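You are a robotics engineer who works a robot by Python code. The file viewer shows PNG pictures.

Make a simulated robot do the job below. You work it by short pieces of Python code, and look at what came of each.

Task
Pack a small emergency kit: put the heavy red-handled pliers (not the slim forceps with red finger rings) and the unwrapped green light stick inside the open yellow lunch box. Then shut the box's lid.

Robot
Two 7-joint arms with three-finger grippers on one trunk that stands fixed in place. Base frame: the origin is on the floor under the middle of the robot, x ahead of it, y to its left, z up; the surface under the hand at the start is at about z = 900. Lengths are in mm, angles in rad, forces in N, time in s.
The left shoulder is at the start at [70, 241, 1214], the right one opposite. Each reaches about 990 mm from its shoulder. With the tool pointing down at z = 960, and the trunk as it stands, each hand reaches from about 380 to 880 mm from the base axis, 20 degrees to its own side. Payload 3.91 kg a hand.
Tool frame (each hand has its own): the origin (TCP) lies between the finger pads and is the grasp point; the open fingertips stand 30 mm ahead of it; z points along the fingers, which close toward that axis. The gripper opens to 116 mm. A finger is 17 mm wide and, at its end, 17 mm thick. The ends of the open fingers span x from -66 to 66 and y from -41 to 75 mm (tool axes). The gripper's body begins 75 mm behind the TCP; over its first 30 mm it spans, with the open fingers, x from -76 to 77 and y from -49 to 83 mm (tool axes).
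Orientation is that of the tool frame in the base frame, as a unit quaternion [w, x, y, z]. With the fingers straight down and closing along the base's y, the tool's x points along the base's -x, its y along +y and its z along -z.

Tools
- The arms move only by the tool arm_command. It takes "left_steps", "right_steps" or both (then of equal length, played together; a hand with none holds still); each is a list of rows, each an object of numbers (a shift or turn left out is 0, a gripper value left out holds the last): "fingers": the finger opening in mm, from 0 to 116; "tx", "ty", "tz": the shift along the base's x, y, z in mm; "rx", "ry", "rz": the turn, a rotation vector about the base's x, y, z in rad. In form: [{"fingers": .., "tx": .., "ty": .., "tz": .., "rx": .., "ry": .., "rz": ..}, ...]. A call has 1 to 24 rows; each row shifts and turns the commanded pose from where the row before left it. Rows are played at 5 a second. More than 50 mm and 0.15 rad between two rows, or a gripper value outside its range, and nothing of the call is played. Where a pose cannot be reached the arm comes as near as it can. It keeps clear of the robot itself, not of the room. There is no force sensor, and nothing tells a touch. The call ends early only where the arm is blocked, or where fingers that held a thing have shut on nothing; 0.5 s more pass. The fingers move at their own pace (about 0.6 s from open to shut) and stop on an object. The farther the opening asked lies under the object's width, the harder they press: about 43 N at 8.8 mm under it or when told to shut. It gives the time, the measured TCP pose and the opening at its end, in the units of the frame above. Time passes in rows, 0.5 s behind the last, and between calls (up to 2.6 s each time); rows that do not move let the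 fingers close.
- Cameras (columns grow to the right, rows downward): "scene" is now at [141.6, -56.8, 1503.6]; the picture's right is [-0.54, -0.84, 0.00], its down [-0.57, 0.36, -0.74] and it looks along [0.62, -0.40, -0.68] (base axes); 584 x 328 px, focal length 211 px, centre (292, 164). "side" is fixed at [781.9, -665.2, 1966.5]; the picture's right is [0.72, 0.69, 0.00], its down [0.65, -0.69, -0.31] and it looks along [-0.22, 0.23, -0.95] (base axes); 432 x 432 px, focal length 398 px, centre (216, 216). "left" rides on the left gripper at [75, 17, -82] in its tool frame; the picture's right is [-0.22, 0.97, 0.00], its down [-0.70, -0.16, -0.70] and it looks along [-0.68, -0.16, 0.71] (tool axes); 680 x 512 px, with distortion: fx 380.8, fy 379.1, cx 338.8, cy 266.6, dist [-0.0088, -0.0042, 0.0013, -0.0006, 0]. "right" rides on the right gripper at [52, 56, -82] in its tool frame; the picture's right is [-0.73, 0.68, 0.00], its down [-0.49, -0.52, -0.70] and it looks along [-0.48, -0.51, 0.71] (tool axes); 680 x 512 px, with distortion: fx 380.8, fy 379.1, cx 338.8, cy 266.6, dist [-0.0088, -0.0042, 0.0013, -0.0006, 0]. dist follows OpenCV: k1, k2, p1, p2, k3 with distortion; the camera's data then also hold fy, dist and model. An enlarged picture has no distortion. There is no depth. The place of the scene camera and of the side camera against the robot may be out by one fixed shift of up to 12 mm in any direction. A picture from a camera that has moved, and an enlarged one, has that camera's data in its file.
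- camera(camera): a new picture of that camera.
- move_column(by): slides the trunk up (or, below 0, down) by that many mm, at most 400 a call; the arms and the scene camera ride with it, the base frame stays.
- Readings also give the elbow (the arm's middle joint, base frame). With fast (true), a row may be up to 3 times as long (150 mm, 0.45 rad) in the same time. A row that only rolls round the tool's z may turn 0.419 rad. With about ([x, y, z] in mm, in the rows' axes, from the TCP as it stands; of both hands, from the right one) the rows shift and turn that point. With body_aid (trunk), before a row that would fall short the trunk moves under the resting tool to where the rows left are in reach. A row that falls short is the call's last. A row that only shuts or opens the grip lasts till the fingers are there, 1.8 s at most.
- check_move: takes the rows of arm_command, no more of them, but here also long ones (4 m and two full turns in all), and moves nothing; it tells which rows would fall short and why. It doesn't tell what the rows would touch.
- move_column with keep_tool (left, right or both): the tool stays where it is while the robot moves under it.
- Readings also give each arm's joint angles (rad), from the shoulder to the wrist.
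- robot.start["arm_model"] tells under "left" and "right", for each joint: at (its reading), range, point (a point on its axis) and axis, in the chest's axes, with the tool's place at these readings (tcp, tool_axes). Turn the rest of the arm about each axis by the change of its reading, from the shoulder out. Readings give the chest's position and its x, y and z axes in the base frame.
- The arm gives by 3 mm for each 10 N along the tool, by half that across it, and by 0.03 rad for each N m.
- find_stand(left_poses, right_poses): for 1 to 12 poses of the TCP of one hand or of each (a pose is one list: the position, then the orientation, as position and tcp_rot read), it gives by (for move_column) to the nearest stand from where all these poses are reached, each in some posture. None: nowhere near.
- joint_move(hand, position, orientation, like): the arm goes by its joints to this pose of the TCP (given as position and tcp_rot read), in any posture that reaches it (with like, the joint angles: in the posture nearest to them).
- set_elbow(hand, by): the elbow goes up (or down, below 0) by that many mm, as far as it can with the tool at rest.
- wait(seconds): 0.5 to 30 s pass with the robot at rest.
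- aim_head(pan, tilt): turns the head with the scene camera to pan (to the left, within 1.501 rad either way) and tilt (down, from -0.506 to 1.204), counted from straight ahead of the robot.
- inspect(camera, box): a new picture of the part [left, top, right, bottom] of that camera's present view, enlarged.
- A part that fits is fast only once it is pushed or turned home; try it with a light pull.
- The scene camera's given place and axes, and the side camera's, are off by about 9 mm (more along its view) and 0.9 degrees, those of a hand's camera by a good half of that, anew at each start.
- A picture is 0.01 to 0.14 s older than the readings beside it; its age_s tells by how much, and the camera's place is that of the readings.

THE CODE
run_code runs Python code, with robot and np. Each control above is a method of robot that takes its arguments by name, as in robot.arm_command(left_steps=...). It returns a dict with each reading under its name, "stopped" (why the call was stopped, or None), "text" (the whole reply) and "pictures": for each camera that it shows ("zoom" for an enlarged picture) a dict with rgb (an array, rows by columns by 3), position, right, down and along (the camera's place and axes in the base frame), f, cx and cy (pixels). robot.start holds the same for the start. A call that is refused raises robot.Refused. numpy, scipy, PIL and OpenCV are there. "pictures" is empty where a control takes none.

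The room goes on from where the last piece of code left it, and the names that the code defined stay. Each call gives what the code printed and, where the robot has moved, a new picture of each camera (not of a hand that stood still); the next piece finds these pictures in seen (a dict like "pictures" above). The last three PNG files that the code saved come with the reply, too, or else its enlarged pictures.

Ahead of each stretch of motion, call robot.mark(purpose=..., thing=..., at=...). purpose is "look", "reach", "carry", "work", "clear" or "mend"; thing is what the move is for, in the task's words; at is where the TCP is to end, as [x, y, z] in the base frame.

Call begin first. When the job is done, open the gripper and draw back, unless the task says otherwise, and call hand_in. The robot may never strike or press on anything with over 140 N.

Request:
begin()

```text
The code runs in /workdir/runs/start0.
t: 0.0
left_position: [667.2, -3.5, 1270.3]
left_tcp_rot: [0.0, 0.0, 1.0, 0.001]
left_grip_width: 115.9
left_joint angles: [2.473, -0.11, 0.55, 0.983, 0.33, -1.845, 1.098]
left_elbow: [317.4, 184.1, 1482.4]
right_position: [411.8, -581.2, 1298.4]
right_tcp_rot: [0.0, 0.0, 1.0, 0.0]
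right_grip_width: 115.9
right_joint angles: [2.93, 0.016, -0.899, 1.628, 0.651, -1.637, -0.431]
right_elbow: [166.4, -271.5, 1572.2]
trunk travel left (down, up): [-751.0, 89.0]
chest position: [5.2, -2.0, 1213.1]
chest axes: [[1.0, 0.0, -0.0036], [0.0, 1.0, 0.0015], [0.0036, -0.0015, 1.0]]
head pan, tilt: [-0.565, 0.737]
at 0 s; pictures: scene, right, left, side
```

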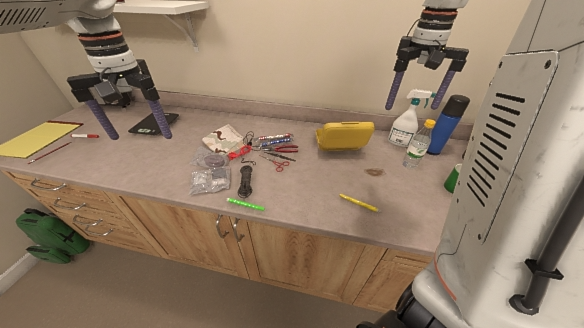

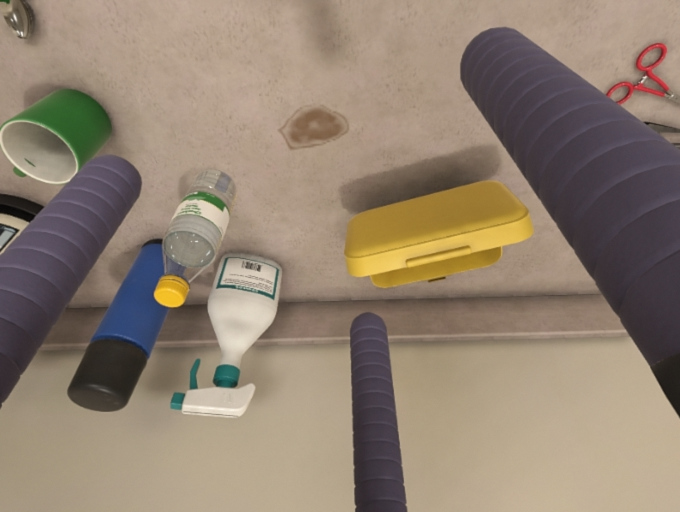

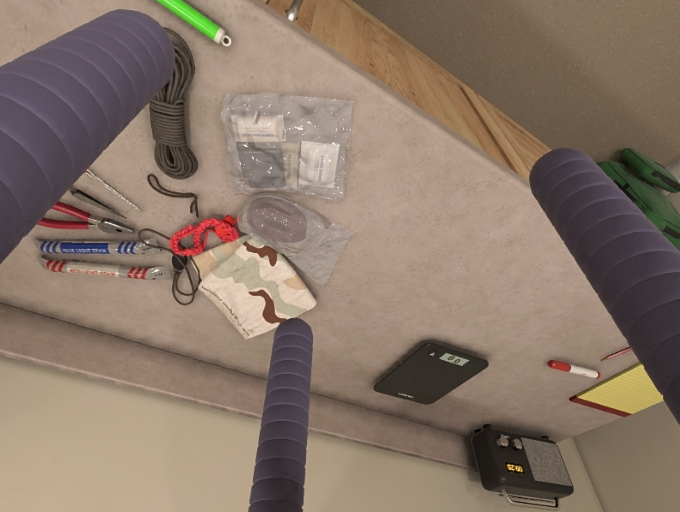

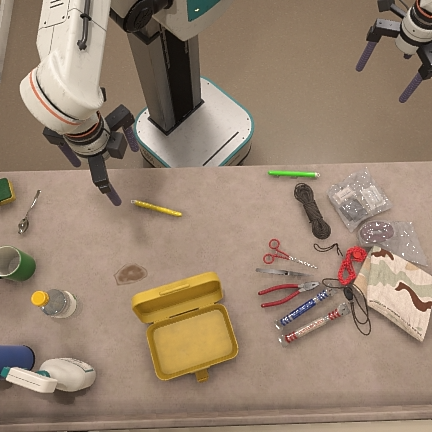

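```python
import json
print(robot.start.keys())
print(robot.start['text'])
print(json.dumps(robot.start['arm_model'], default=lambda o: np.asarray(o).tolist()))
for k,p in robot.start['pictures'].items():
    print(k, {a:(b if a!='rgb' else b.shape) for a,b in p.items()})
r=robot.inspect(camera='side', box=[240,230,360,350])
z1=r['pictures']['zoom']; print({a:(b if a!='rgb' else b.shape) for a,b in z1.items()})
r=robot.inspect(camera='side', box=[120,260,250,390])
z2=r['pictures']['zoom']
r=robot.inspect(camera='side', box=[250,140,350,240])
z3=r['pictures']['zoom']
```

```text
dict_keys(['stopped', 'text', 't', 'left_position', 'left_tcp_rot', 'left_grip_width', 'left_joint angles', 'left_elbow', 'right_position', 'right_tcp_rot', 'right_grip_width', 'right_joint angles', 'right_elbow', 'trunk travel left (down, up)', 'chest position', 'chest axes', 'head pan, tilt', 'pictures', 'arm_model'])
t: 0.0
left_position: [667.2, -3.5, 1270.3]
left_tcp_rot: [0.0, 0.0, 1.0, 0.001]
left_grip_width: 115.9
left_joint angles: [2.473, -0.11, 0.55, 0.983, 0.33, -1.845, 1.098]
left_elbow: [317.4, 184.1, 1482.4]
right_position: [411.8, -581.2, 1298.4]
right_tcp_rot: [0.0, 0.0, 1.0, 0.0]
right_grip_width: 115.9
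right_joint angles: [2.93, 0.016, -0.899, 1.628, 0.651, -1.637, -0.431]
right_elbow: [166.4, -271.5, 1572.2]
trunk travel left (down, up): [-751.0, 89.0]
chest position: [5.2, -2.0, 1213.1]
chest axes: [[1.0, 0.0, -0.0036], [0.0, 1.0, 0.0015], [0.0036, -0.0015, 1.0]]
head pan, tilt: [-0.565, 0.737]
{"left": {"at": [2.47313, -0.10926, 0.54908, 0.98297, 0.32917, -1.84481, 1.09868], "range": [[-1.15192, 2.96706], [-0.40143, 2.56563], [-2.56563, 2.56563], [0.03491, 2.51327], [-2.86234, 2.86234], [-2.86234, 2.86234], [-3.00197, 3.00197]], "point": [[65.6, 166.9, 0.4], [65.6, 242.9, 0.2], [133.7, 230.9, 87.1], [313.3, 186.0, 271.3], [426.9, 131.1, 297.7], [657.4, 0.6, 287.0], [657.8, 0.5, 232.0]], "axis": [[0.0, -1.0, 0.0015], [-0.7871, 0.001, 0.6169], [-0.6132, 0.1079, -0.7825], [0.4681, 0.8476, -0.25], [-0.8695, 0.4922, 0.0405], [-0.7745, -0.3928, 0.4959], [-0.0066, 0.0021, 1.0]], "slides": [false, false, false, false, false, false, false], "tcp": [658.9, 0.1, 62.0], "tool_axes": [[-1.0, 0.0, -0.0066], [0.0, 1.0, -0.0021], [0.0066, -0.0021, -1.0]]}, "right": {"at": [2.93111, 0.01606, -0.89937, 1.62857, 0.65031, -1.63642, -0.43145], "range": [[-1.15192, 2.96706], [-0.40143, 2.56563], [-2.56563, 2.56563], [0.03491, 2.51327], [-2.86234, 2.86234], [-2.86234, 2.86234], [-3.00197, 3.00197]], "point": [[65.6, -163.2, 0.9], [65.6, -239.1, 1.0], [88.4, -240.7, 109.6], [161.3, -270.0, 358.7], [243.2, -369.4, 365.8], [400.5, -576.4, 314.1], [400.8, -576.5, 259.1]], "axis": [[0.0, -1.0, 0.0015], [0.9787, -0.0003, -0.2054], [0.2054, -0.0145, 0.9786], [0.7683, 0.6217, -0.152], [0.5933, -0.781, -0.1951], [-0.3586, -0.7878, -0.5007], [0.0068, -0.0024, -1.0]], "slides": [false, false, false, false, false, false, false], "tcp": [402.0, -576.9, 89.1], "tool_axes": [[-1.0, -0.0002, -0.0068], [-0.0002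, 1.0, -0.0024], [0.0068, -0.0024, -1.0]]}}
scene {'position': array([ 141.6,  -56.8, 1503.6]), 'right': array([-5.354e-01, -8.446e-01,  6.000e-04]), 'down': array([-0.5705,  0.3611, -0.7376]), 'along': array([ 0.6228, -0.3953, -0.6752]), 'f': 210.6, 'cx': 292.0, 'cy': 164.0, 'age_s': 0.116, 'rgb': (328, 584, 3)}
right {'position': array([ 358. , -525.6, 1379.5]), 'right': array([0.7316, 0.6818, 0.0009]), 'down': array([ 0.4867, -0.5233,  0.6995]), 'along': array([ 0.4774, -0.5113, -0.7147]), 'f': 380.8, 'cx': 338.8, 'cy': 266.6, 'fy': 379.1, 'dist': array([-0.0088, -0.0042,  0.0013, -0.0006,  0.    ]), 'model': 'radial', 'age_s': 0.092, 'rgb': (512, 680, 3)}
left {'position': array([ 593.6,   12.2, 1353.8]), 'right': array([2.233e-01, 9.747e-01, 5.000e-04]), 'down': array([ 0.6968, -0.1599,  0.6993]), 'along': array([ 0.6817, -0.1559, -0.7148]), 'f': 380.8, 'cx': 338.8, 'cy': 266.6, 'fy': 379.1, 'dist': array([-0.0088, -0.0042,  0.0013, -0.0006,  0.    ]), 'model': 'radial', 'age_s': 0.119, 'rgb': (512, 680, 3)}
side {'position': array([ 781.9, -665.2, 1966.5]), 'right': array([0.7249, 0.6889, 0.    ]), 'down': array([ 0.6543, -0.6885, -0.3127]), 'along': array([-0.2154,  0.2267, -0.9499]), 'f': 398.2, 'cx': 216.0, 'cy': 216.0, 'age_s': 0.116, 'rgb': (432, 432, 3)}
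{'position': array([ 781.9, -665.2, 1966.5]), 'right': array([0.7249, 0.6889, 0.    ]), 'down': array([ 0.6543, -0.6885, -0.3127]), 'along': array([-0.2154,  0.2267, -0.9499]), 'f': 1433.5, 'cx': -86.4, 'cy': -50.4, 'age_s': 0.116, 'rgb': (432, 432, 3)}
at 0 s; pictures: 002_zoom.png, 003_zoom.png, 004_zoom.png
```

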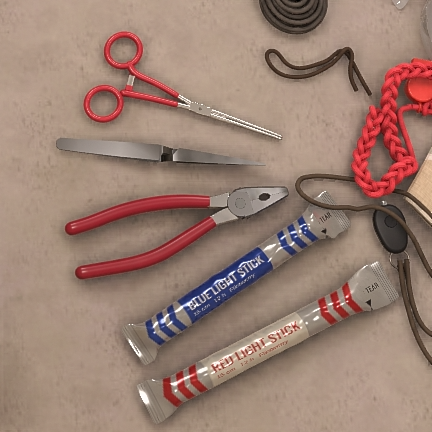

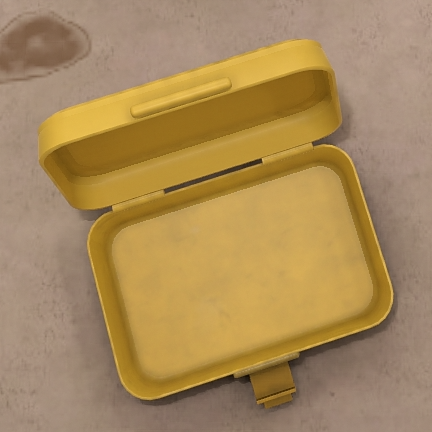

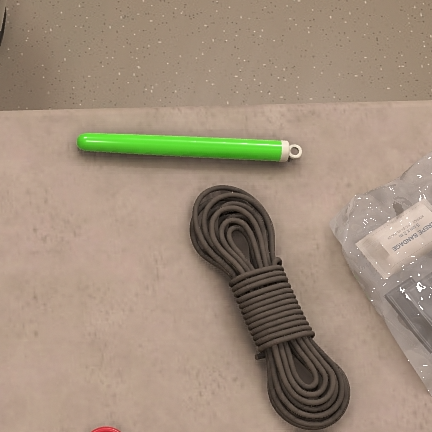

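```python
import cv2
from PIL import Image, ImageDraw
from scipy.spatial.transform import Rotation as R
np.set_printoptions(precision=3, suppress=True)
def ray(p,u,v):
    if 'dist' in p and p['dist'] is not None:
        K=np.array([[p['f'],0,p['cx']],[0,p.get('fy',p['f']),p['cy']],[0,0,1]])
        xy=cv2.undistortPoints(np.array([[[u,v]]],dtype=np.float64),K,np.array(p['dist'],dtype=np.float64))[0,0]
        x,y=xy
    else:
        x=(u-p['cx'])/p['f']; y=(v-p['cy'])/p.get('fy',p['f'])
    d=p['along']+x*p['right']+y*p['down']
    return np.array(p['position'],float), d/np.linalg.norm(d)
def onz(p,u,v,z):
    o,d=ray(p,u,v); return o+d*(z-o[2])/d[2]
def proj(p,X):
    X=np.atleast_2d(np.array(X,float))-p['position']
    c=np.stack([X@p['right'],X@p['down'],X@p['along']],1)
    if 'dist' in p and p['dist'] is not None:
        K=np.array([[p['f'],0,p['cx']],[0,p.get('fy',p['f']),p['cy']],[0,0,1]])
        uv,_=cv2.projectPoints(c,np.zeros(3),np.zeros(3),K,np.array(p['dist'],dtype=np.float64))
        return uv[:,0]
    return np.stack([p['cx']+p['f']*c[:,0]/c[:,2],p['cy']+p.get('fy',p['f'])*c[:,1]/c[:,2]],1)
def tri(*obs):
    A=np.zeros((3,3));b=np.zeros(3);rs=[]
    for p,u,v in obs:
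        o,d=ray(p,u,v);M=np.eye(3)-np.outer(d,d);A+=M;b+=M@o;rs.append((o,d))
    X=np.linalg.solve(A,b)
    return X,[round(float(np.linalg.norm(np.cross(X-o,d))),1) for o,d in rs]
def zoom(cam,box):
    return robot.inspect(camera=cam,box=box)['pictures']['zoom']
def save(p,name,scale=1):
    im=Image.fromarray(np.asarray(p['rgb']).astype(np.uint8))
    if scale!=1: im=im.resize((int(im.width*scale),int(im.height*scale)),Image.LANCZOS)
    im.save(name)
S0=robot.start['pictures']
z4=zoom('scene',[300,110,396,164])
z5=zoom('right',[320,140,560,320])
z6=zoom('scene',[230,125,326,179])
for z in (z4,z5,z6): print(z['rgb'].shape, z['f'],z['cx'],z['cy'])
```

```text
(328, 584, 3) 1279.0 -48.1 328.0
(513, 680, 3) 1072.3 52.7 361.5
(328, 584, 3) 1279.0 377.0 236.9
at 0 s; pictures: 005_zoom.png, 006_zoom.png, 007_zoom.png
```

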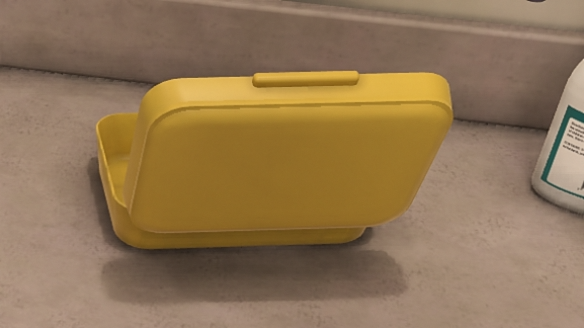

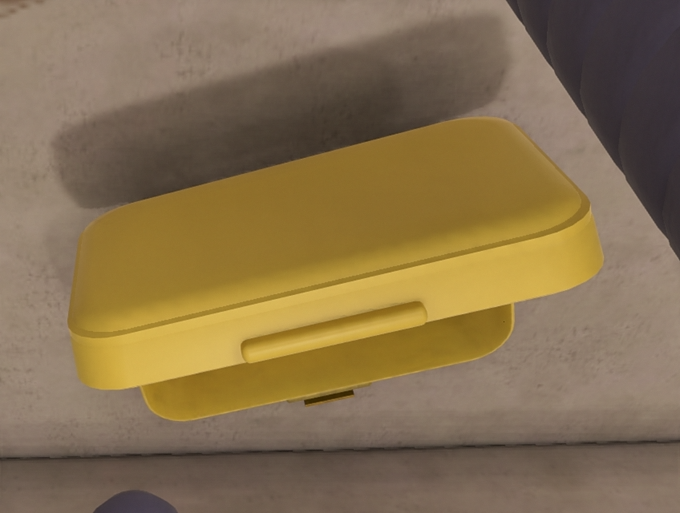

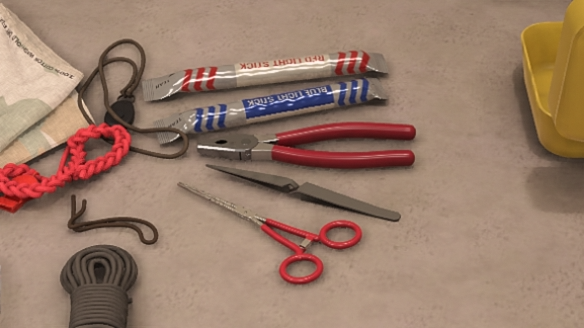

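```python
z7=zoom('left',[20,150,220,300])
z8=zoom('right',[560,30,680,150])
z9=zoom('left',[130,0,290,120])
for a,b in [((123,49),(301,269)),((103,103),(340,234)),((282,137),(179,184)),((268,164),(206,165)),((287,191),(198,147)),((67,229),(414,157)),((77,273),(415,131))]:
    print(tri((z1,*a),(z6,*b)))
```

```text
(array([ 710.468, -354.989,  887.529]), [0.3, 0.3])
(array([ 727.421, -397.229,  886.681]), [0.0, 0.0])
(array([ 842.668, -323.997,  884.892]), [1.5, 1.5])
(array([ 847.481, -348.987,  889.155]), [1.9, 1.9])
(array([ 870.983, -354.361,  888.363]), [1.4, 1.4])
(array([ 770.463, -488.541,  888.813]), [0.7, 0.7])
(array([ 797.178, -507.343,  888.578]), [0.6, 0.6])
at 0 s; pictures: 008_zoom.png, 009_zoom.png, 010_zoom.png
```

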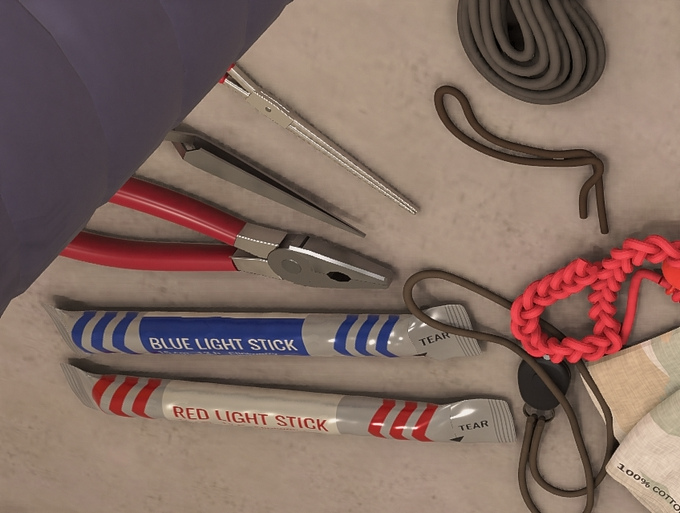

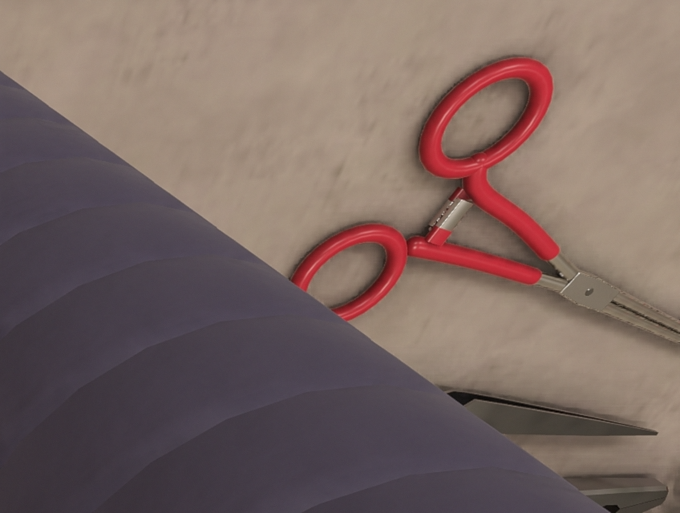

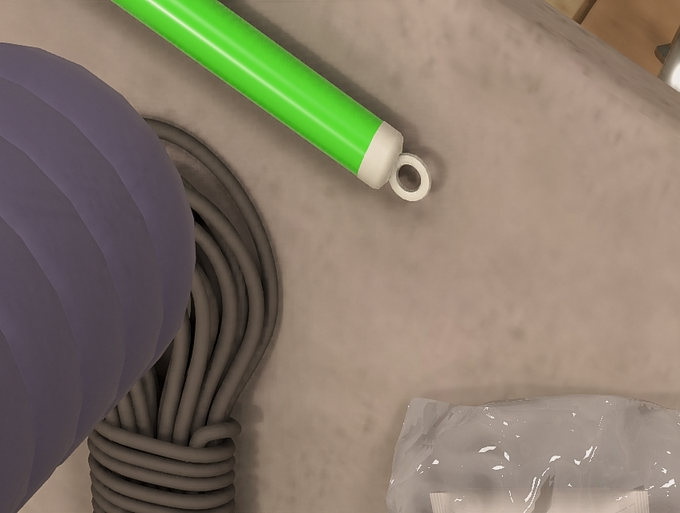

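```python
print('forceps pivot', tri((z7,268,109),(z8,589,291)), tri((z7,268,109),(z1,201,108)), tri((z8,589,291),(z1,201,108)))
print('tweezer tip', tri((z7,366,235),(z8,658,433)), tri((z7,366,235),(z1,268,164)), tri((z8,658,433),(z1,268,164)),tri((z8,658,433),(z6,206,165)),tri((z7,366,235),(z6,206,165)))
print('ring1', tri((z8,486,117),(z1,123,49)),tri((z8,486,117),(z6,301,269)))
print('stick ring', tri((z9,410,177),(z3,295.5,152)))
za=zoom('scene',[60,70,200,150])
zb=zoom('scene',[365,45,485,115])
zc=zoom('side',[30,100,150,220])
```

```text
forceps pivot (array([ 788.19 , -368.182,  900.361]), [3.3, 3.3]) (array([ 784.376, -357.181,  916.441]), [0.1, 0.1]) (array([ 784.597, -360.484,  901.471]), [7.4, 7.4])
tweezer tip (array([ 852.822, -366.736,  901.71 ]), [3.0, 3.0]) (array([ 846.826, -355.753,  917.644]), [0.0, 0.0]) (array([ 847.774, -359.621,  904.408]), [7.5, 7.5]) (array([ 870.81 , -358.825,  873.607]), [4.7, 4.7]) (array([ 847.289, -355.967,  900.458]), [12.0, 12.0])
ring1 (array([ 711.823, -365.386,  899.116]), [7.1, 7.1]) (array([ 729.705, -364.198,  869.538]), [2.2, 2.2])
stick ring (array([ 670.846, -122.364,  915.518]), [1.2, 1.2])
at 0 s; pictures: 011_zoom.png, 012_zoom.png, 013_zoom.png
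```

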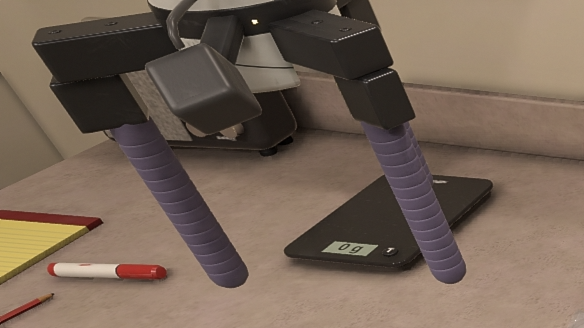

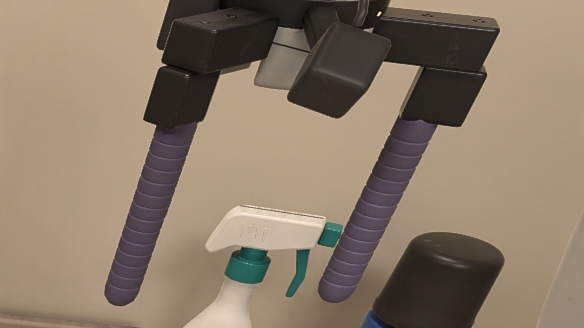

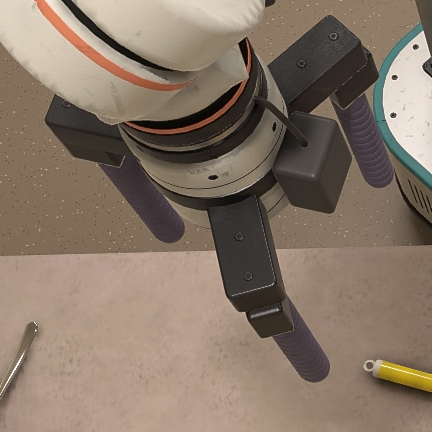

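```python
zd=zoom('side',[332,10,432,110])
ze=zoom('scene',[200,160,296,214])
zf=zoom('scene',[320,160,416,214])
```

```text
at 0 s; pictures: 014_zoom.png, 015_zoom.png, 016_zoom.png
```

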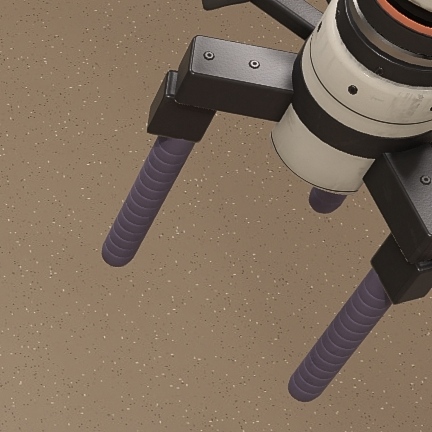

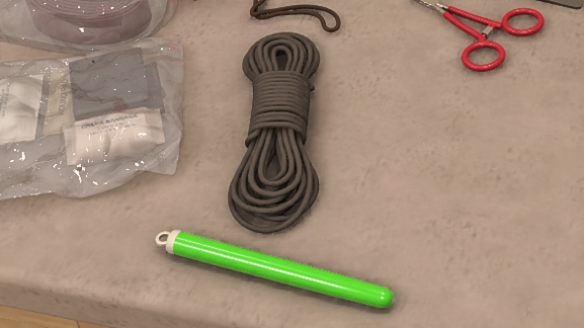

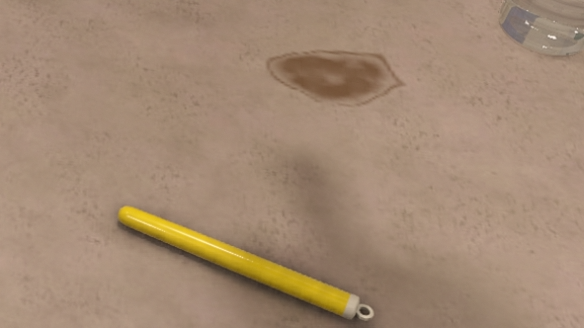

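```python
def Rq(q): return R.from_quat([q[1],q[2],q[3],q[0]]).as_matrix()
def qR(M):
    q=R.from_matrix(M).as_quat(); return [q[3],q[0],q[1],q[2]]
def fingers_tool(op):
    r=op/2+8.5
    return [np.array([r*np.cos(a),r*np.sin(a),21.5]) for a in np.radians([90,210,330])]
st=robot.start
def overlay(p,poses,name,scale=1):
    im=Image.fromarray(np.asarray(p['rgb']).astype(np.uint8)).resize((int(p['rgb'].shape[1]*scale),int(p['rgb'].shape[0]*scale)),Image.LANCZOS)
    d=ImageDraw.Draw(im)
    for pos,M,op in poses:
        for i,f in enumerate(fingers_tool(op)):
            for dz in (0,-30,-60):
                X=np.array(pos)+M@(f+[0,0,dz]); dep=(X-p['position'])@p['along']
                if dep<10: continue
                v=X-p['position']; L=np.linalg.norm(v); v/=L
                a=np.cross(v,[0.3,0.5,0.8]);a/=np.linalg.norm(a);b=np.cross(v,a)
                pts=[X+8.5*(np.cos(t)*a+np.sin(t)*b) for t in np.linspace(0,2*np.pi,40)]
                uv=proj(p,pts)*scale
                d.line([tuple(x) for x in uv],fill=['red','lime','cyan'][i])
    im.save(name)
PL=(st['left_position'],Rq(st['left_tcp_rot']),115.9); PR=(st['right_position'],Rq(st['right_tcp_rot']),115.9)
overlay(S0['right'],[PR],'a.png',1.5); overlay(S0['left'],[PL],'b.png',1.5); overlay(zc,[PR],'c.png',1.5)
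```

```text
at 0 s; pictures: a.png, b.png, c.png
```

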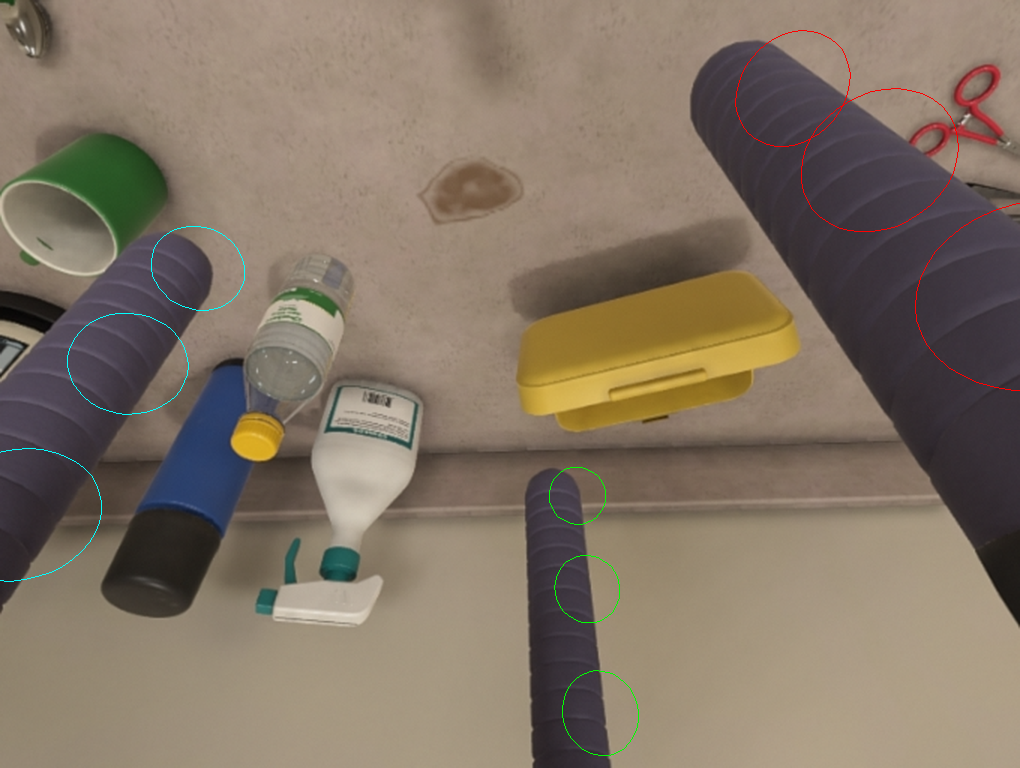

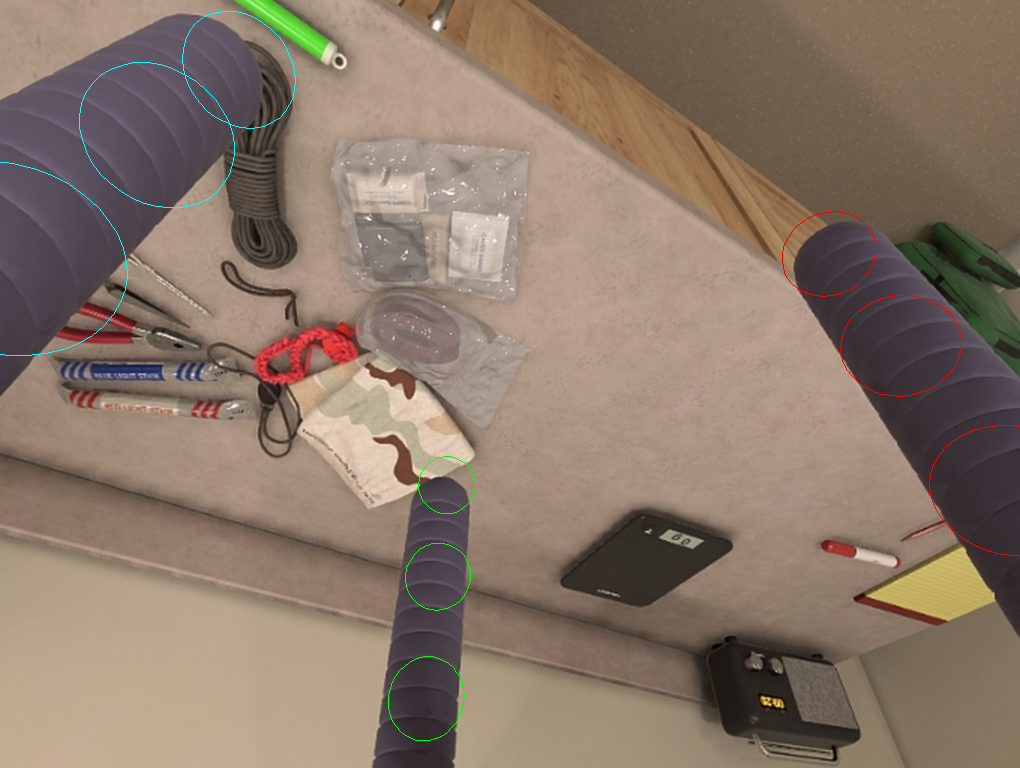

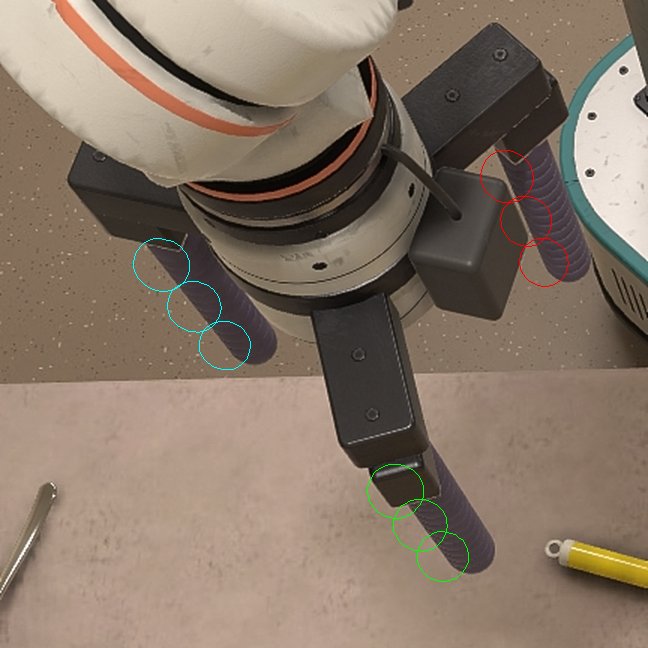

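```python
from scipy.optimize import least_squares
from scipy import ndimage as ndi
def fmask(rgb):
    a=cv2.GaussianBlur(np.asarray(rgb).astype(np.float32),(0,0),0.8)
    m=((a[...,2]-a[...,1])/(a.sum(2)+20)>0.02)&(a[...,2]>a[...,0]*0.98)&(a[...,2]<a[...,0]*1.45)
    m=ndi.binary_opening(m,iterations=2); m=ndi.binary_closing(np.pad(m,5,mode='edge'),iterations=2)[5:-5,5:-5]
    lab,n=ndi.label(m); sz=ndi.sum(m,lab,range(1,n+1)); keep=np.argsort(-sz)[:3]+1
    return ndi.binary_fill_holes(np.isin(lab,keep))
def edges(m):
    cs,_=cv2.findContours(m.astype(np.uint8),cv2.RETR_EXTERNAL,cv2.CHAIN_APPROX_NONE)
    P=np.concatenate([c[:,0] for c in cs]).astype(float)
    h,w=m.shape
    return P[(P[:,0]>4)&(P[:,0]<w-5)&(P[:,1]>4)&(P[:,1]<h-5)]
def camM(p): 
    M=np.stack([p['right'],p['down'],p['along']],1); U,_,V=np.linalg.svd(M); return U@V
def normxy(p,uv):
    uv=np.atleast_2d(np.array(uv,float))
    if p.get('dist') is not None:
        K=np.array([[p['f'],0,p['cx']],[0,p.get('fy',p['f']),p['cy']],[0,0,1]])
        xy=cv2.undistortPoints(uv[:,None,:],K,np.array(p['dist'],dtype=np.float64))[:,0]
    else: xy=np.stack([(uv[:,0]-p['cx'])/p['f'],(uv[:,1]-p['cy'])/p.get('fy',p['f'])],1)
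    d=np.c_[xy,np.ones(len(xy))]; return d/np.linalg.norm(d,axis=1)[:,None]
def capsdist(o,D,f):
    # distance of rays to the half line from f going -z
    w=f-o; dxy=D[:,:2]; t=(dxy@w[:2])/np.sum(dxy**2,1); P=o+D*t[:,None]
    dl=np.linalg.norm(P[:,:2]-f[:2],axis=1); ds=np.linalg.norm(np.cross(w,D),axis=1)
    return np.where(P[:,2]<f[2],dl,ds)
HC={}
for h,P in (('left',PL),('right',PR)):
    p=S0[h]; m=fmask(p['rgb']); E=edges(m); Dc=normxy(p,E)
    o0=P[1].T@(p['position']-np.array(P[0])); M0=P[1].T@camM(p)
    def res(x,full=False):
        o=o0+x[:3]; M=R.from_rotvec(x[3:6]).as_matrix()@M0; D=Dc@M.T
        dd=np.min([capsdist(o,D,f) for f in fingers_tool(116)],0)-8.5-x[6]
        return dd if full else np.r_[dd/0.3/4,x[:3]/5,x[3:6]/0.008,x[6]/0.3]
    s=least_squares(res,np.zeros(7),loss='soft_l1',f_scale=1); 
    dd=res(s.x,True); good=np.abs(dd)<0.8; Dc=Dc[good];E=E[good]
    s=least_squares(res,s.x); dd=res(s.x,True)
    print(h,o0,s.x[:3],np.degrees(s.x[3:6]),s.x[6],dd.std(),good.mean())
    HC[h]=dict(o0=o0,M0=M0,Dc=Dc,x=s.x)
    im=np.array(p['rgb']).copy()
    for (u,v),e in zip(E.astype(int),dd): im[v,u]=(255,0,0) if e>0.2 else ((0,255,255) if e<-0.2 else (0,255,0))
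    Image.fromarray(im.astype(np.uint8)).resize((1020,768)).save(h+'.png')
```

```text
left [ 73.6    15.867 -83.468] [  1.149  17.914 -14.312] [ 1.712 -3.142  5.527] -1.4757905646344205 0.5985138299007136 0.41294298921417566
right [ 53.8  55.6 -81.1] [-4.079  3.633 -0.35 ] [-0.102 -0.47  -0.269] -2.359468011125335 0.38172373823050265 0.5442583732057417
at 0 s; pictures: left.png, right.png
```

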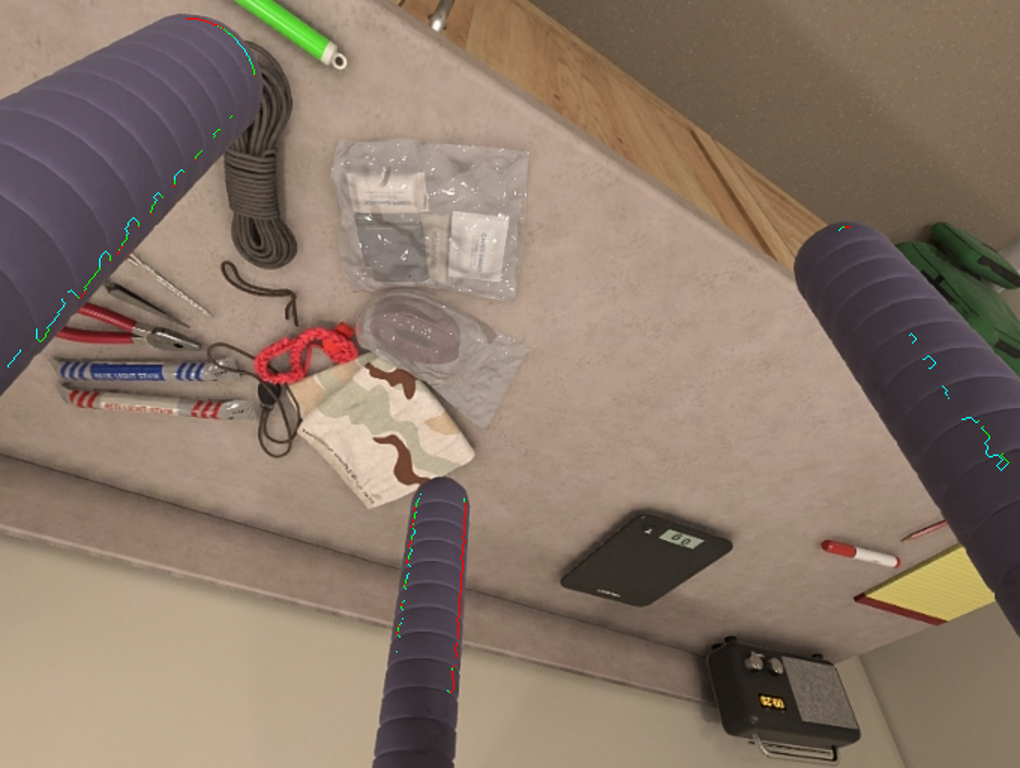

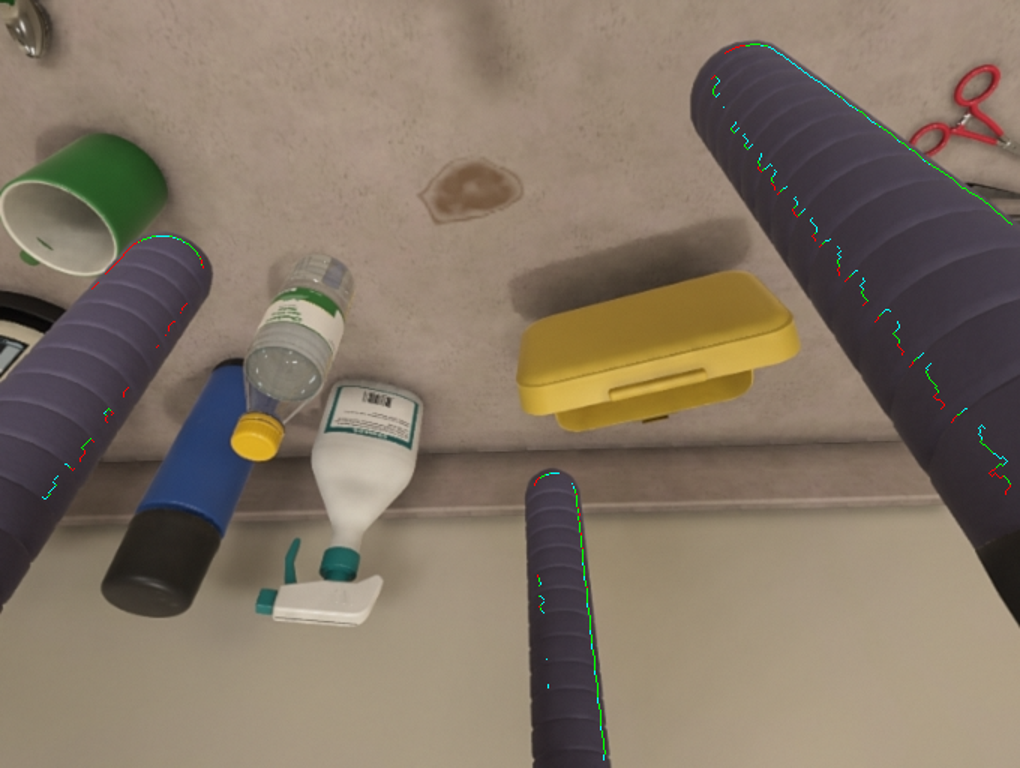

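```python
def fmask(rgb):
    a=cv2.GaussianBlur(np.asarray(rgb).astype(np.float32),(0,0),0.8)
    m=(a[...,2]>a[...,1]*1.0)&(a[...,2]>a[...,0]*0.78)&(a[...,2]<a[...,0]*1.4)&(a.sum(2)<380)&(a[...,0]>a[...,1]*1.03)
    m=ndi.binary_closing(np.pad(m,5,mode='edge'),iterations=1); m=ndi.binary_opening(m,iterations=4)[5:-5,5:-5]
    lab,n=ndi.label(m); sz=ndi.sum(m,lab,range(1,n+1)); keep=np.argsort(-sz)[:3]+1
    return ndi.binary_fill_holes(np.isin(lab,keep))
def refine(rgb,m,E):
    a=cv2.GaussianBlur(np.asarray(rgb).astype(np.float32),(0,0),0.7)
    s=cv2.GaussianBlur(m.astype(np.float32),(0,0),4); gy,gx=np.gradient(s)
    out=[]; ts=np.arange(-4,6.01,0.25)
    for u,v in E:
        n=-np.array([gx[int(v),int(u)],gy[int(v),int(u)]]); n/=np.linalg.norm(n)+1e-9
        pr=np.stack([ndi.map_coordinates(a[...,c],[v+ts*n[1],u+ts*n[0]],order=1,mode='nearest') for c in range(3)],1)
        g=np.linalg.norm(ndi.gaussian_filter1d(pr,2,axis=0,order=1),axis=1); i=np.argmax(g)
        if g[i]>4 and 2<i<len(ts)-3: out.append([u+ts[i]*n[0],v+ts[i]*n[1]])
    return np.array(out)
HC={}
for h,P in (('left',PL),('right',PR)):
    p=S0[h]; m=fmask(p['rgb']); E=refine(p['rgb'],m,edges(m)[::2]); Dc=normxy(p,E)
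    o0=P[1].T@(p['position']-np.array(P[0])); M0=P[1].T@camM(p)
    def res(x,full=False):
        o=o0+x[:3]; M=R.from_rotvec(x[3:6]).as_matrix()@M0; D=Dc@M.T
        dd=np.min([capsdist(o,D,f) for f in fingers_tool(116)],0)-8.5-x[6]
        return dd if full else np.r_[dd/0.3/2,x[:3]/5,x[3:6]/0.008,x[6]/0.3]
    s=least_squares(res,np.zeros(7),loss='soft_l1',f_scale=0.5); 
    dd=res(s.x,True); good=np.abs(dd)<0.8; Dc=Dc[good];E=E[good]
    s=least_squares(res,s.x); dd=res(s.x,True)
    print(h,o0,s.x[:3],np.degrees(s.x[3:6]),s.x[6],dd.std(),good.mean())
    HC[h]=dict(o0=o0,M0=M0,Dc=Dc,x=s.x)
    im=np.array(p['rgb']).copy()
    for (u,v),e in zip(np.round(E).astype(int),dd): im[min(v,511),min(u,679)]=(255,0,0) if e>0.2 else ((0,255,255) if e<-0.2 else (0,255,0))
    Image.fromarray(im.astype(np.uint8)).resize((1020,768)).save(h+'.png')
```

```text
left [ 73.6    15.867 -83.468] [-2.292  1.844  8.876] [ 0.017 -0.05   0.467] -0.06819260650730821 0.13417896159989529 0.9945553539019963
right [ 53.8  55.6 -81.1] [-4.393  5.952 -0.866] [-0.132 -0.116 -0.003] -0.08432921073531409 0.10197268505212082 0.9983164983164983
at 0 s; pictures: left.png, right.png
```

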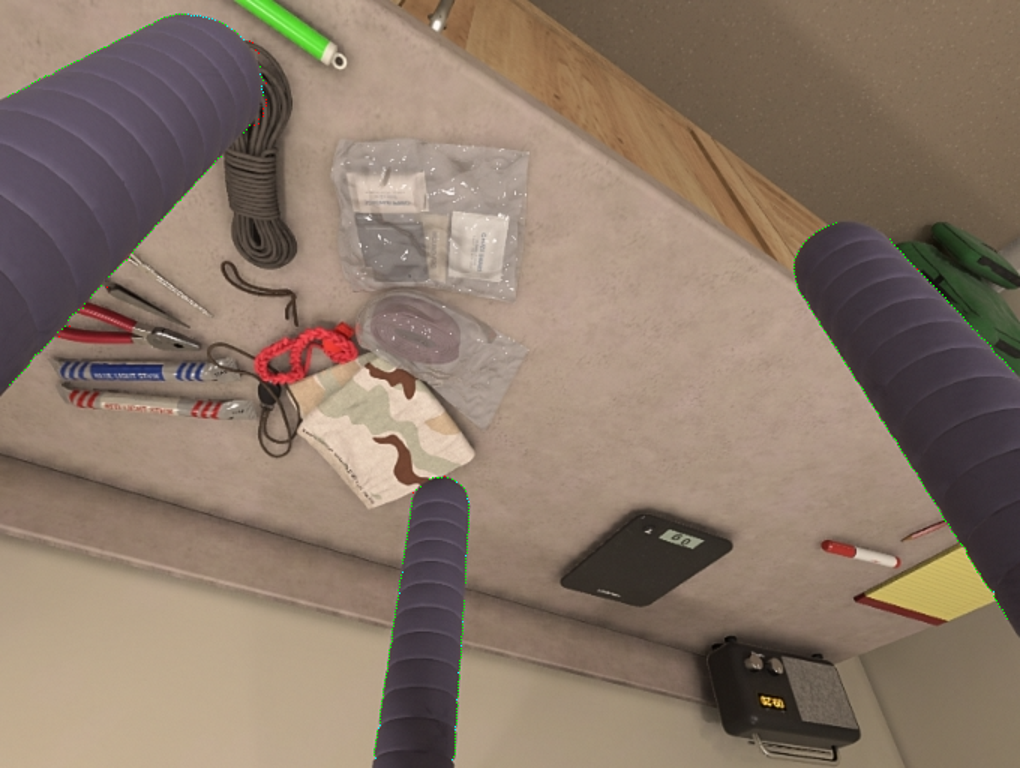

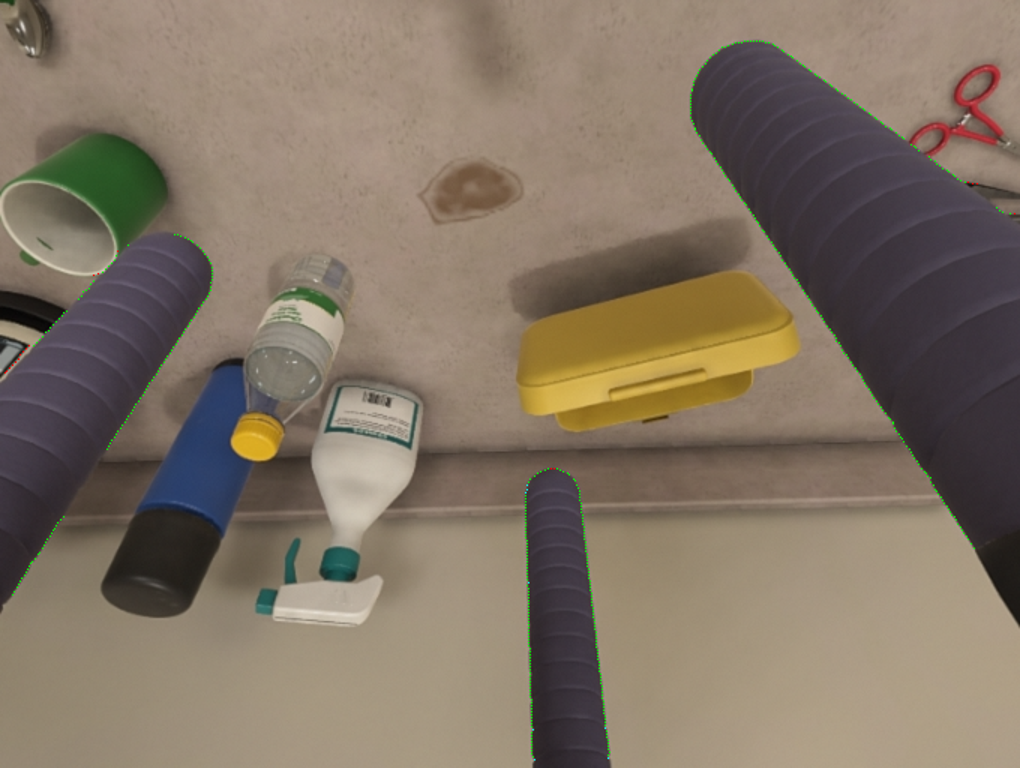

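```python
zg=zoom('side',[100,240,172,312])
zh=zoom('right',[260,80,380,170])
zi=zoom('side',[0,270,130,400])
```

```text
at 0 s; pictures: 017_zoom.png, 018_zoom.png, 019_zoom.png
```

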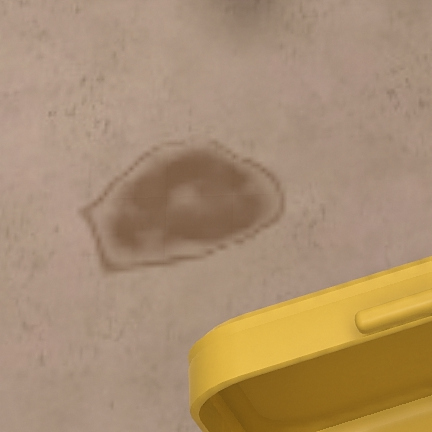

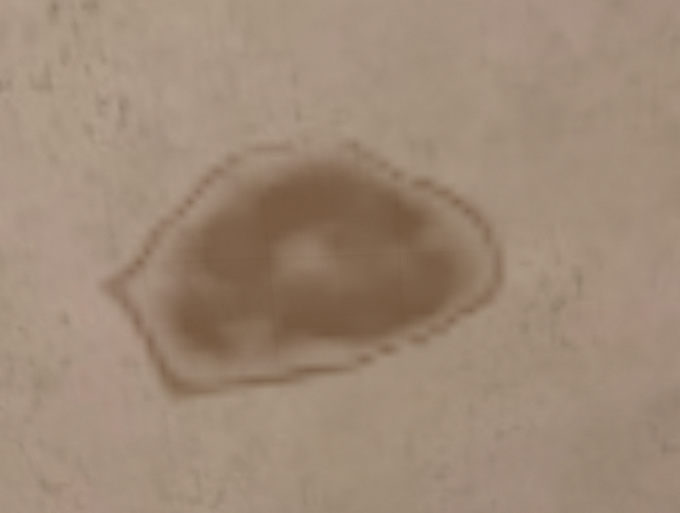

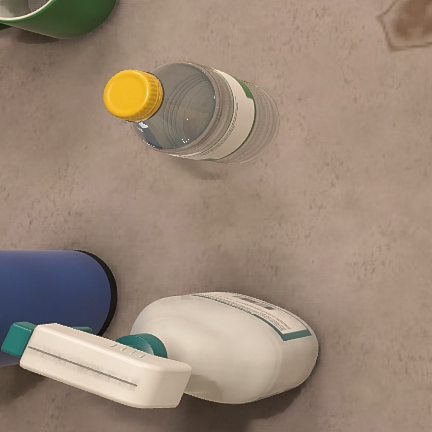

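```python
zj=zoom('scene',[360,85,490,158])
zk=zoom('right',[100,250,340,430])
```

```text
at 0 s; pictures: 020_zoom.png, 021_zoom.png
```

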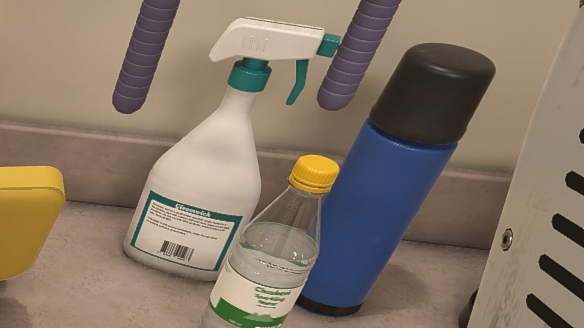

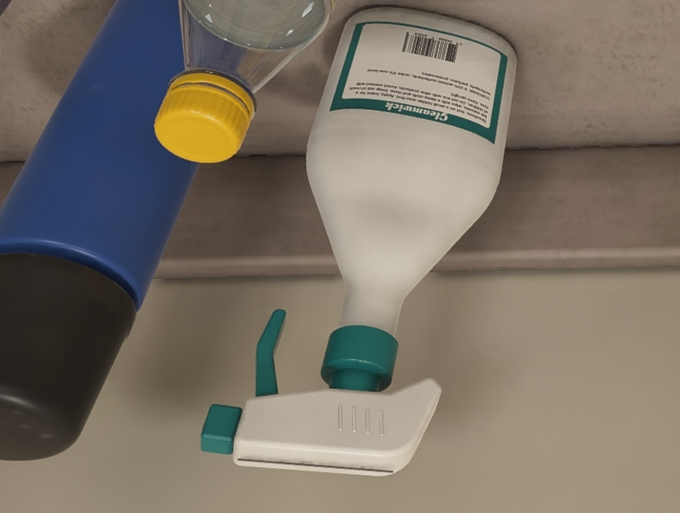

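```python
camof={}
for n in 'z1 z2 z3 zc zd zg zi'.split(): globals()[n]['cam']='side'
for n in 'z4 z6 za zb ze zf zj'.split(): globals()[n]['cam']='scene'
for n in 'z5 z8 zh zk'.split(): globals()[n]['cam']='right'; globals()[n]['pose']=PR
for n in 'z7 z9'.split(): globals()[n]['cam']='left'; globals()[n]['pose']=PL
for k in S0: S0[k]['cam']=k
S0['left']['pose']=PL; S0['right']['pose']=PR
PTS={
'ring1':[(z1,123,49),(z6,301,269),(z8,486,117),(ze,483.5,55.5)],
'ring2':[(z1,103,103),(z6,340,234),(z8,347,274)],
'ftip':[(z1,282,137),(z6,179,184),(z7,415,212)],
'fpiv':[(z7,268,109),(z8,589,291),(z1,201,108)],
'ttip':[(z7,366,235),(z8,658,433),(z1,268,164),(z6,206,165)],
'phole':[(z7,338,277),(z1,264,197),(z6,220,143)],
'gring':[(z9,410,177),(z3,295.5,152),(ze,163,238.5)],
'gend':[(z3,86,143),(ze,383,298)],
'yring':[(zc,370,366),(zf,365,312)],
'st1':[(zg,83,213),(zh,108,286),(zf,404,85)],
'st2':[(zg,108,269),(zh,177,393),(zf,382,55)],
'st3':[(zg,185,199),(zh,305,252),(zf,336,78)],
'cap':[(zi,127,93),(zj,317,165),(zk,197,134)],
'ridgeA':[(z2,132,111),(z4,358,75),(z5,245,354)],
'ridgeB':[(z2,231,83),(z4,253,77),(z5,426,313)],
'h1':[(z1,72,228),(z6,408,157)],
'h2':[(z1,82,272),(z6,409,131)],
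}
FT=[(zc,'right',0,378,171),(zc,'right',1,313,365),(zc,'right',2,168,226),(zd,'left',2,117,251),(zd,'left',1,305,385),(zd,'left',0,325,197),
    (za,'left',0,228,269),(za,'left',2,447,265),(zb,'right',0,122,289),(zb,'right',2,336,286)]
def withpose(p,o,M):
    q=dict(p); q['position']=o; q['right']=M[:,0]; q['down']=M[:,1]; q['along']=M[:,2]; return q
def corr_pose(P,x): return (np.array(P[0])+x[:3], R.from_rotvec(x[3:]).as_matrix()@P[1], P[2])
def corr(p,C):
    c=p['cam']
    if c in('side','scene'):
        x=C[c]; return withpose(p,p['position']+x[:3],R.from_rotvec(x[3:]).as_matrix()@camM(p))
    P=corr_pose(p['pose'],C.get(c,np.zeros(6))); H=HC[c]
    return withpose(p,P[0]+P[1]@(H['o0']+H['x'][:3]),P[1]@R.from_rotvec(H['x'][3:6]).as_matrix()@H['M0'])
names=list(PTS); cams=['side','scene','left','right']
X0=np.array([tri(*PTS[n])[0] for n in names])
def res(x,show=False):
    C={c:x[6*i:6*i+6] for i,c in enumerate(cams)}; X=x[24:].reshape(-1,3); out=[]
    cache={}
    def cc(p):
        if id(p) not in cache: cache[id(p)]=corr(p,C)
        return cache[id(p)]
    for n,Xi in zip(names,X):
        e=[(proj(cc(p),Xi)[0]-[u,v])/p['f']*np.linalg.norm(Xi-p['position']) for p,u,v in PTS[n]]
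        if show: print(n,Xi.round(1),np.round(np.linalg.norm(e,axis=1),1))
        out+= [k/0.8 for k in e]
    for p,h,i,u,v in FT:
        P=corr_pose(PL if h=='left' else PR,C[h]); Xi=P[0]+P[1]@fingers_tool(116)[i]
        e=(proj(cc(p),Xi)[0]-[u,v])/p['f']*np.linalg.norm(Xi-p['position'])
        if show: print(h,i,e.round(1))
        out.append(e/0.8)
    for c in cams:
        out.append(C[c][:3]/(10 if c[0]=='s' else 1.5)); out.append(C[c][3:]/(0.015 if c[0]=='s' else 0.004))
    return np.concatenate(out)
s=least_squares(res,np.r_[np.zeros(24),X0.ravel()],loss='soft_l1',x_scale=np.r_[np.tile([1,1,1,.001,.001,.001],4),np.ones(X0.size)])
res(s.x,True)
C={c:s.x[6*i:6*i+6] for i,c in enumerate(cams)}
for c in C: print(c,C[c][:3],np.degrees(C[c][3:]))
W=dict(zip(names,s.x[24:].reshape(-1,3)))
```

```text
ring1 [ 712.2 -365.6  904.2] [0.2 0.3 0.2 0.4]
ring2 [ 728.7 -407.4  904. ] [0.4 0.5 0.3]
ftip [ 843.8 -334.4  902.9] [0.3 0.6 0.3]
fpiv [ 785.3 -360.3  905. ] [0.1 0.3 0.5]
ttip [ 848.4 -359.2  907.2] [0.9 0.3 0.8 0.9]
phole [ 862.2 -380.5  911.3] [0.3 0.5 0.9]
gring [ 671.1 -122.   907.7] [0.1 0.3 0.3]
gend [ 563.6 -214.   906.3] [0.4 0.4]
yring [ 339.  -551.2  908.7] [0.1 0.1]
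st1 [ 455.2 -730.6  900.8] [0.1 0.5 0.4]
st2 [ 482.6 -739.7  902.9] [0.2 0.6 0.7]
st3 [ 483.7 -694.2  901.9] [0.5 1.2 0.8]
cap [ 439.7 -862.  1114.9] [0.7 1.4 0.3]
ridgeA [ 613.5 -677.6 1082.4] [0.3 0.5 0.4]
ridgeB [ 648.3 -618.6 1081.2] [0.2 0.6 0.9]
h1 [ 774.  -495.1  908.5] [0.1 0.1]
h2 [ 800.5 -513.8  909.1] [0.4 0.4]
right 0 [-0.2  0.2]
right 1 [-0.1 -0.2]
right 2 [0.  0.1]
left 2 [ 0.1 -0.4]
left 1 [-0.1 -0.1]
left 0 [0.3 0. ]
left 0 [-0.1  0.1]
left 2 [0.6 0.4]
right 0 [-0.3 -0.3]
right 2 [ 0.8 -0.4]
side [-0.72  -8.783  8.99 ] [ 0.013 -0.068 -0.047]
scene [-7.624 -1.403  5.961] [-0.839 -0.738  0.09 ]
left [ 0.328 -0.535  0.232] [-0.025  0.064 -0.009]
right [-0.19   0.795 -0.479] [-0.042  0.036  0.151]
at 0 s; pictures: none, as the robot has not moved
```

```python
def ortho(p,c,ang,half,z,name,s=4,grid=20,draw=None):
    # top view centred at c, picture right = direction ang, up = ang+90
    ex=np.array([np.cos(ang),np.sin(ang),0]); ey=np.array([-np.sin(ang),np.cos(ang),0])
    hx,hy=half; us=np.arange(-hx,hx,1/s); vs=np.arange(hy,-hy,-1/s); U,V=np.meshgrid(us,vs)
    X=np.array([c[0],c[1],z])+U[...,None]*ex+V[...,None]*ey
    uv=proj(p,X.reshape(-1,3)).reshape(*U.shape,2).astype(np.float32)
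    im=Image.fromarray(cv2.remap(np.asarray(p['rgb']).astype(np.uint8),uv[...,0],uv[...,1],cv2.INTER_CUBIC))
    d=ImageDraw.Draw(im,'RGBA')
    T=lambda a,b:((a+hx)*s,(hy-b)*s)
    for g in range(-int(hx//grid)*grid,int(hx)+1,grid):
        d.line([T(g,-hy),T(g,hy)],fill=(255,255,255,70)); d.text((T(g,0)[0]+2,2),str(g),fill='white')
    for g in range(-int(hy//grid)*grid,int(hy)+1,grid):
        d.line([T(-hx,g),T(hx,g)],fill=(255,255,255,70)); d.text((2,T(0,g)[1]+2),str(g),fill='white')
    if draw: draw(d,T)
    im.save(name); return im
zp=zoom('side',[252,255,328,331]); zp['cam']='side'
hm=(W['h1']+W['h2'])/2; dv=W['phole']-hm; angP=np.arctan2(dv[1],dv[0]); cP=(hm+W['phole'])/2
print(cP,np.degrees(angP))
ortho(corr(zp,C),cP,angP,(120,80),909,'a.png',grid=10)
ortho(corr(z6,C),cP,angP,(120,80),909,'b.png',grid=10)
dv=W['ridgeB']-W['ridgeA']; angB=np.arctan2(dv[1],dv[0]); print(np.degrees(angB))
cB=onz(corr(z2,C),240,270,955); print(cB)
ortho(corr(z2,C),cB,angB,(140,120),955,'c.png',s=3.5,grid=10)
```

```text
[ 824.72  -442.448  910.022] 58.8439159075003
59.47364634614319
[ 730.892 -703.88   955.   ]
at 0 s; pictures: a.png, b.png, c.png
```

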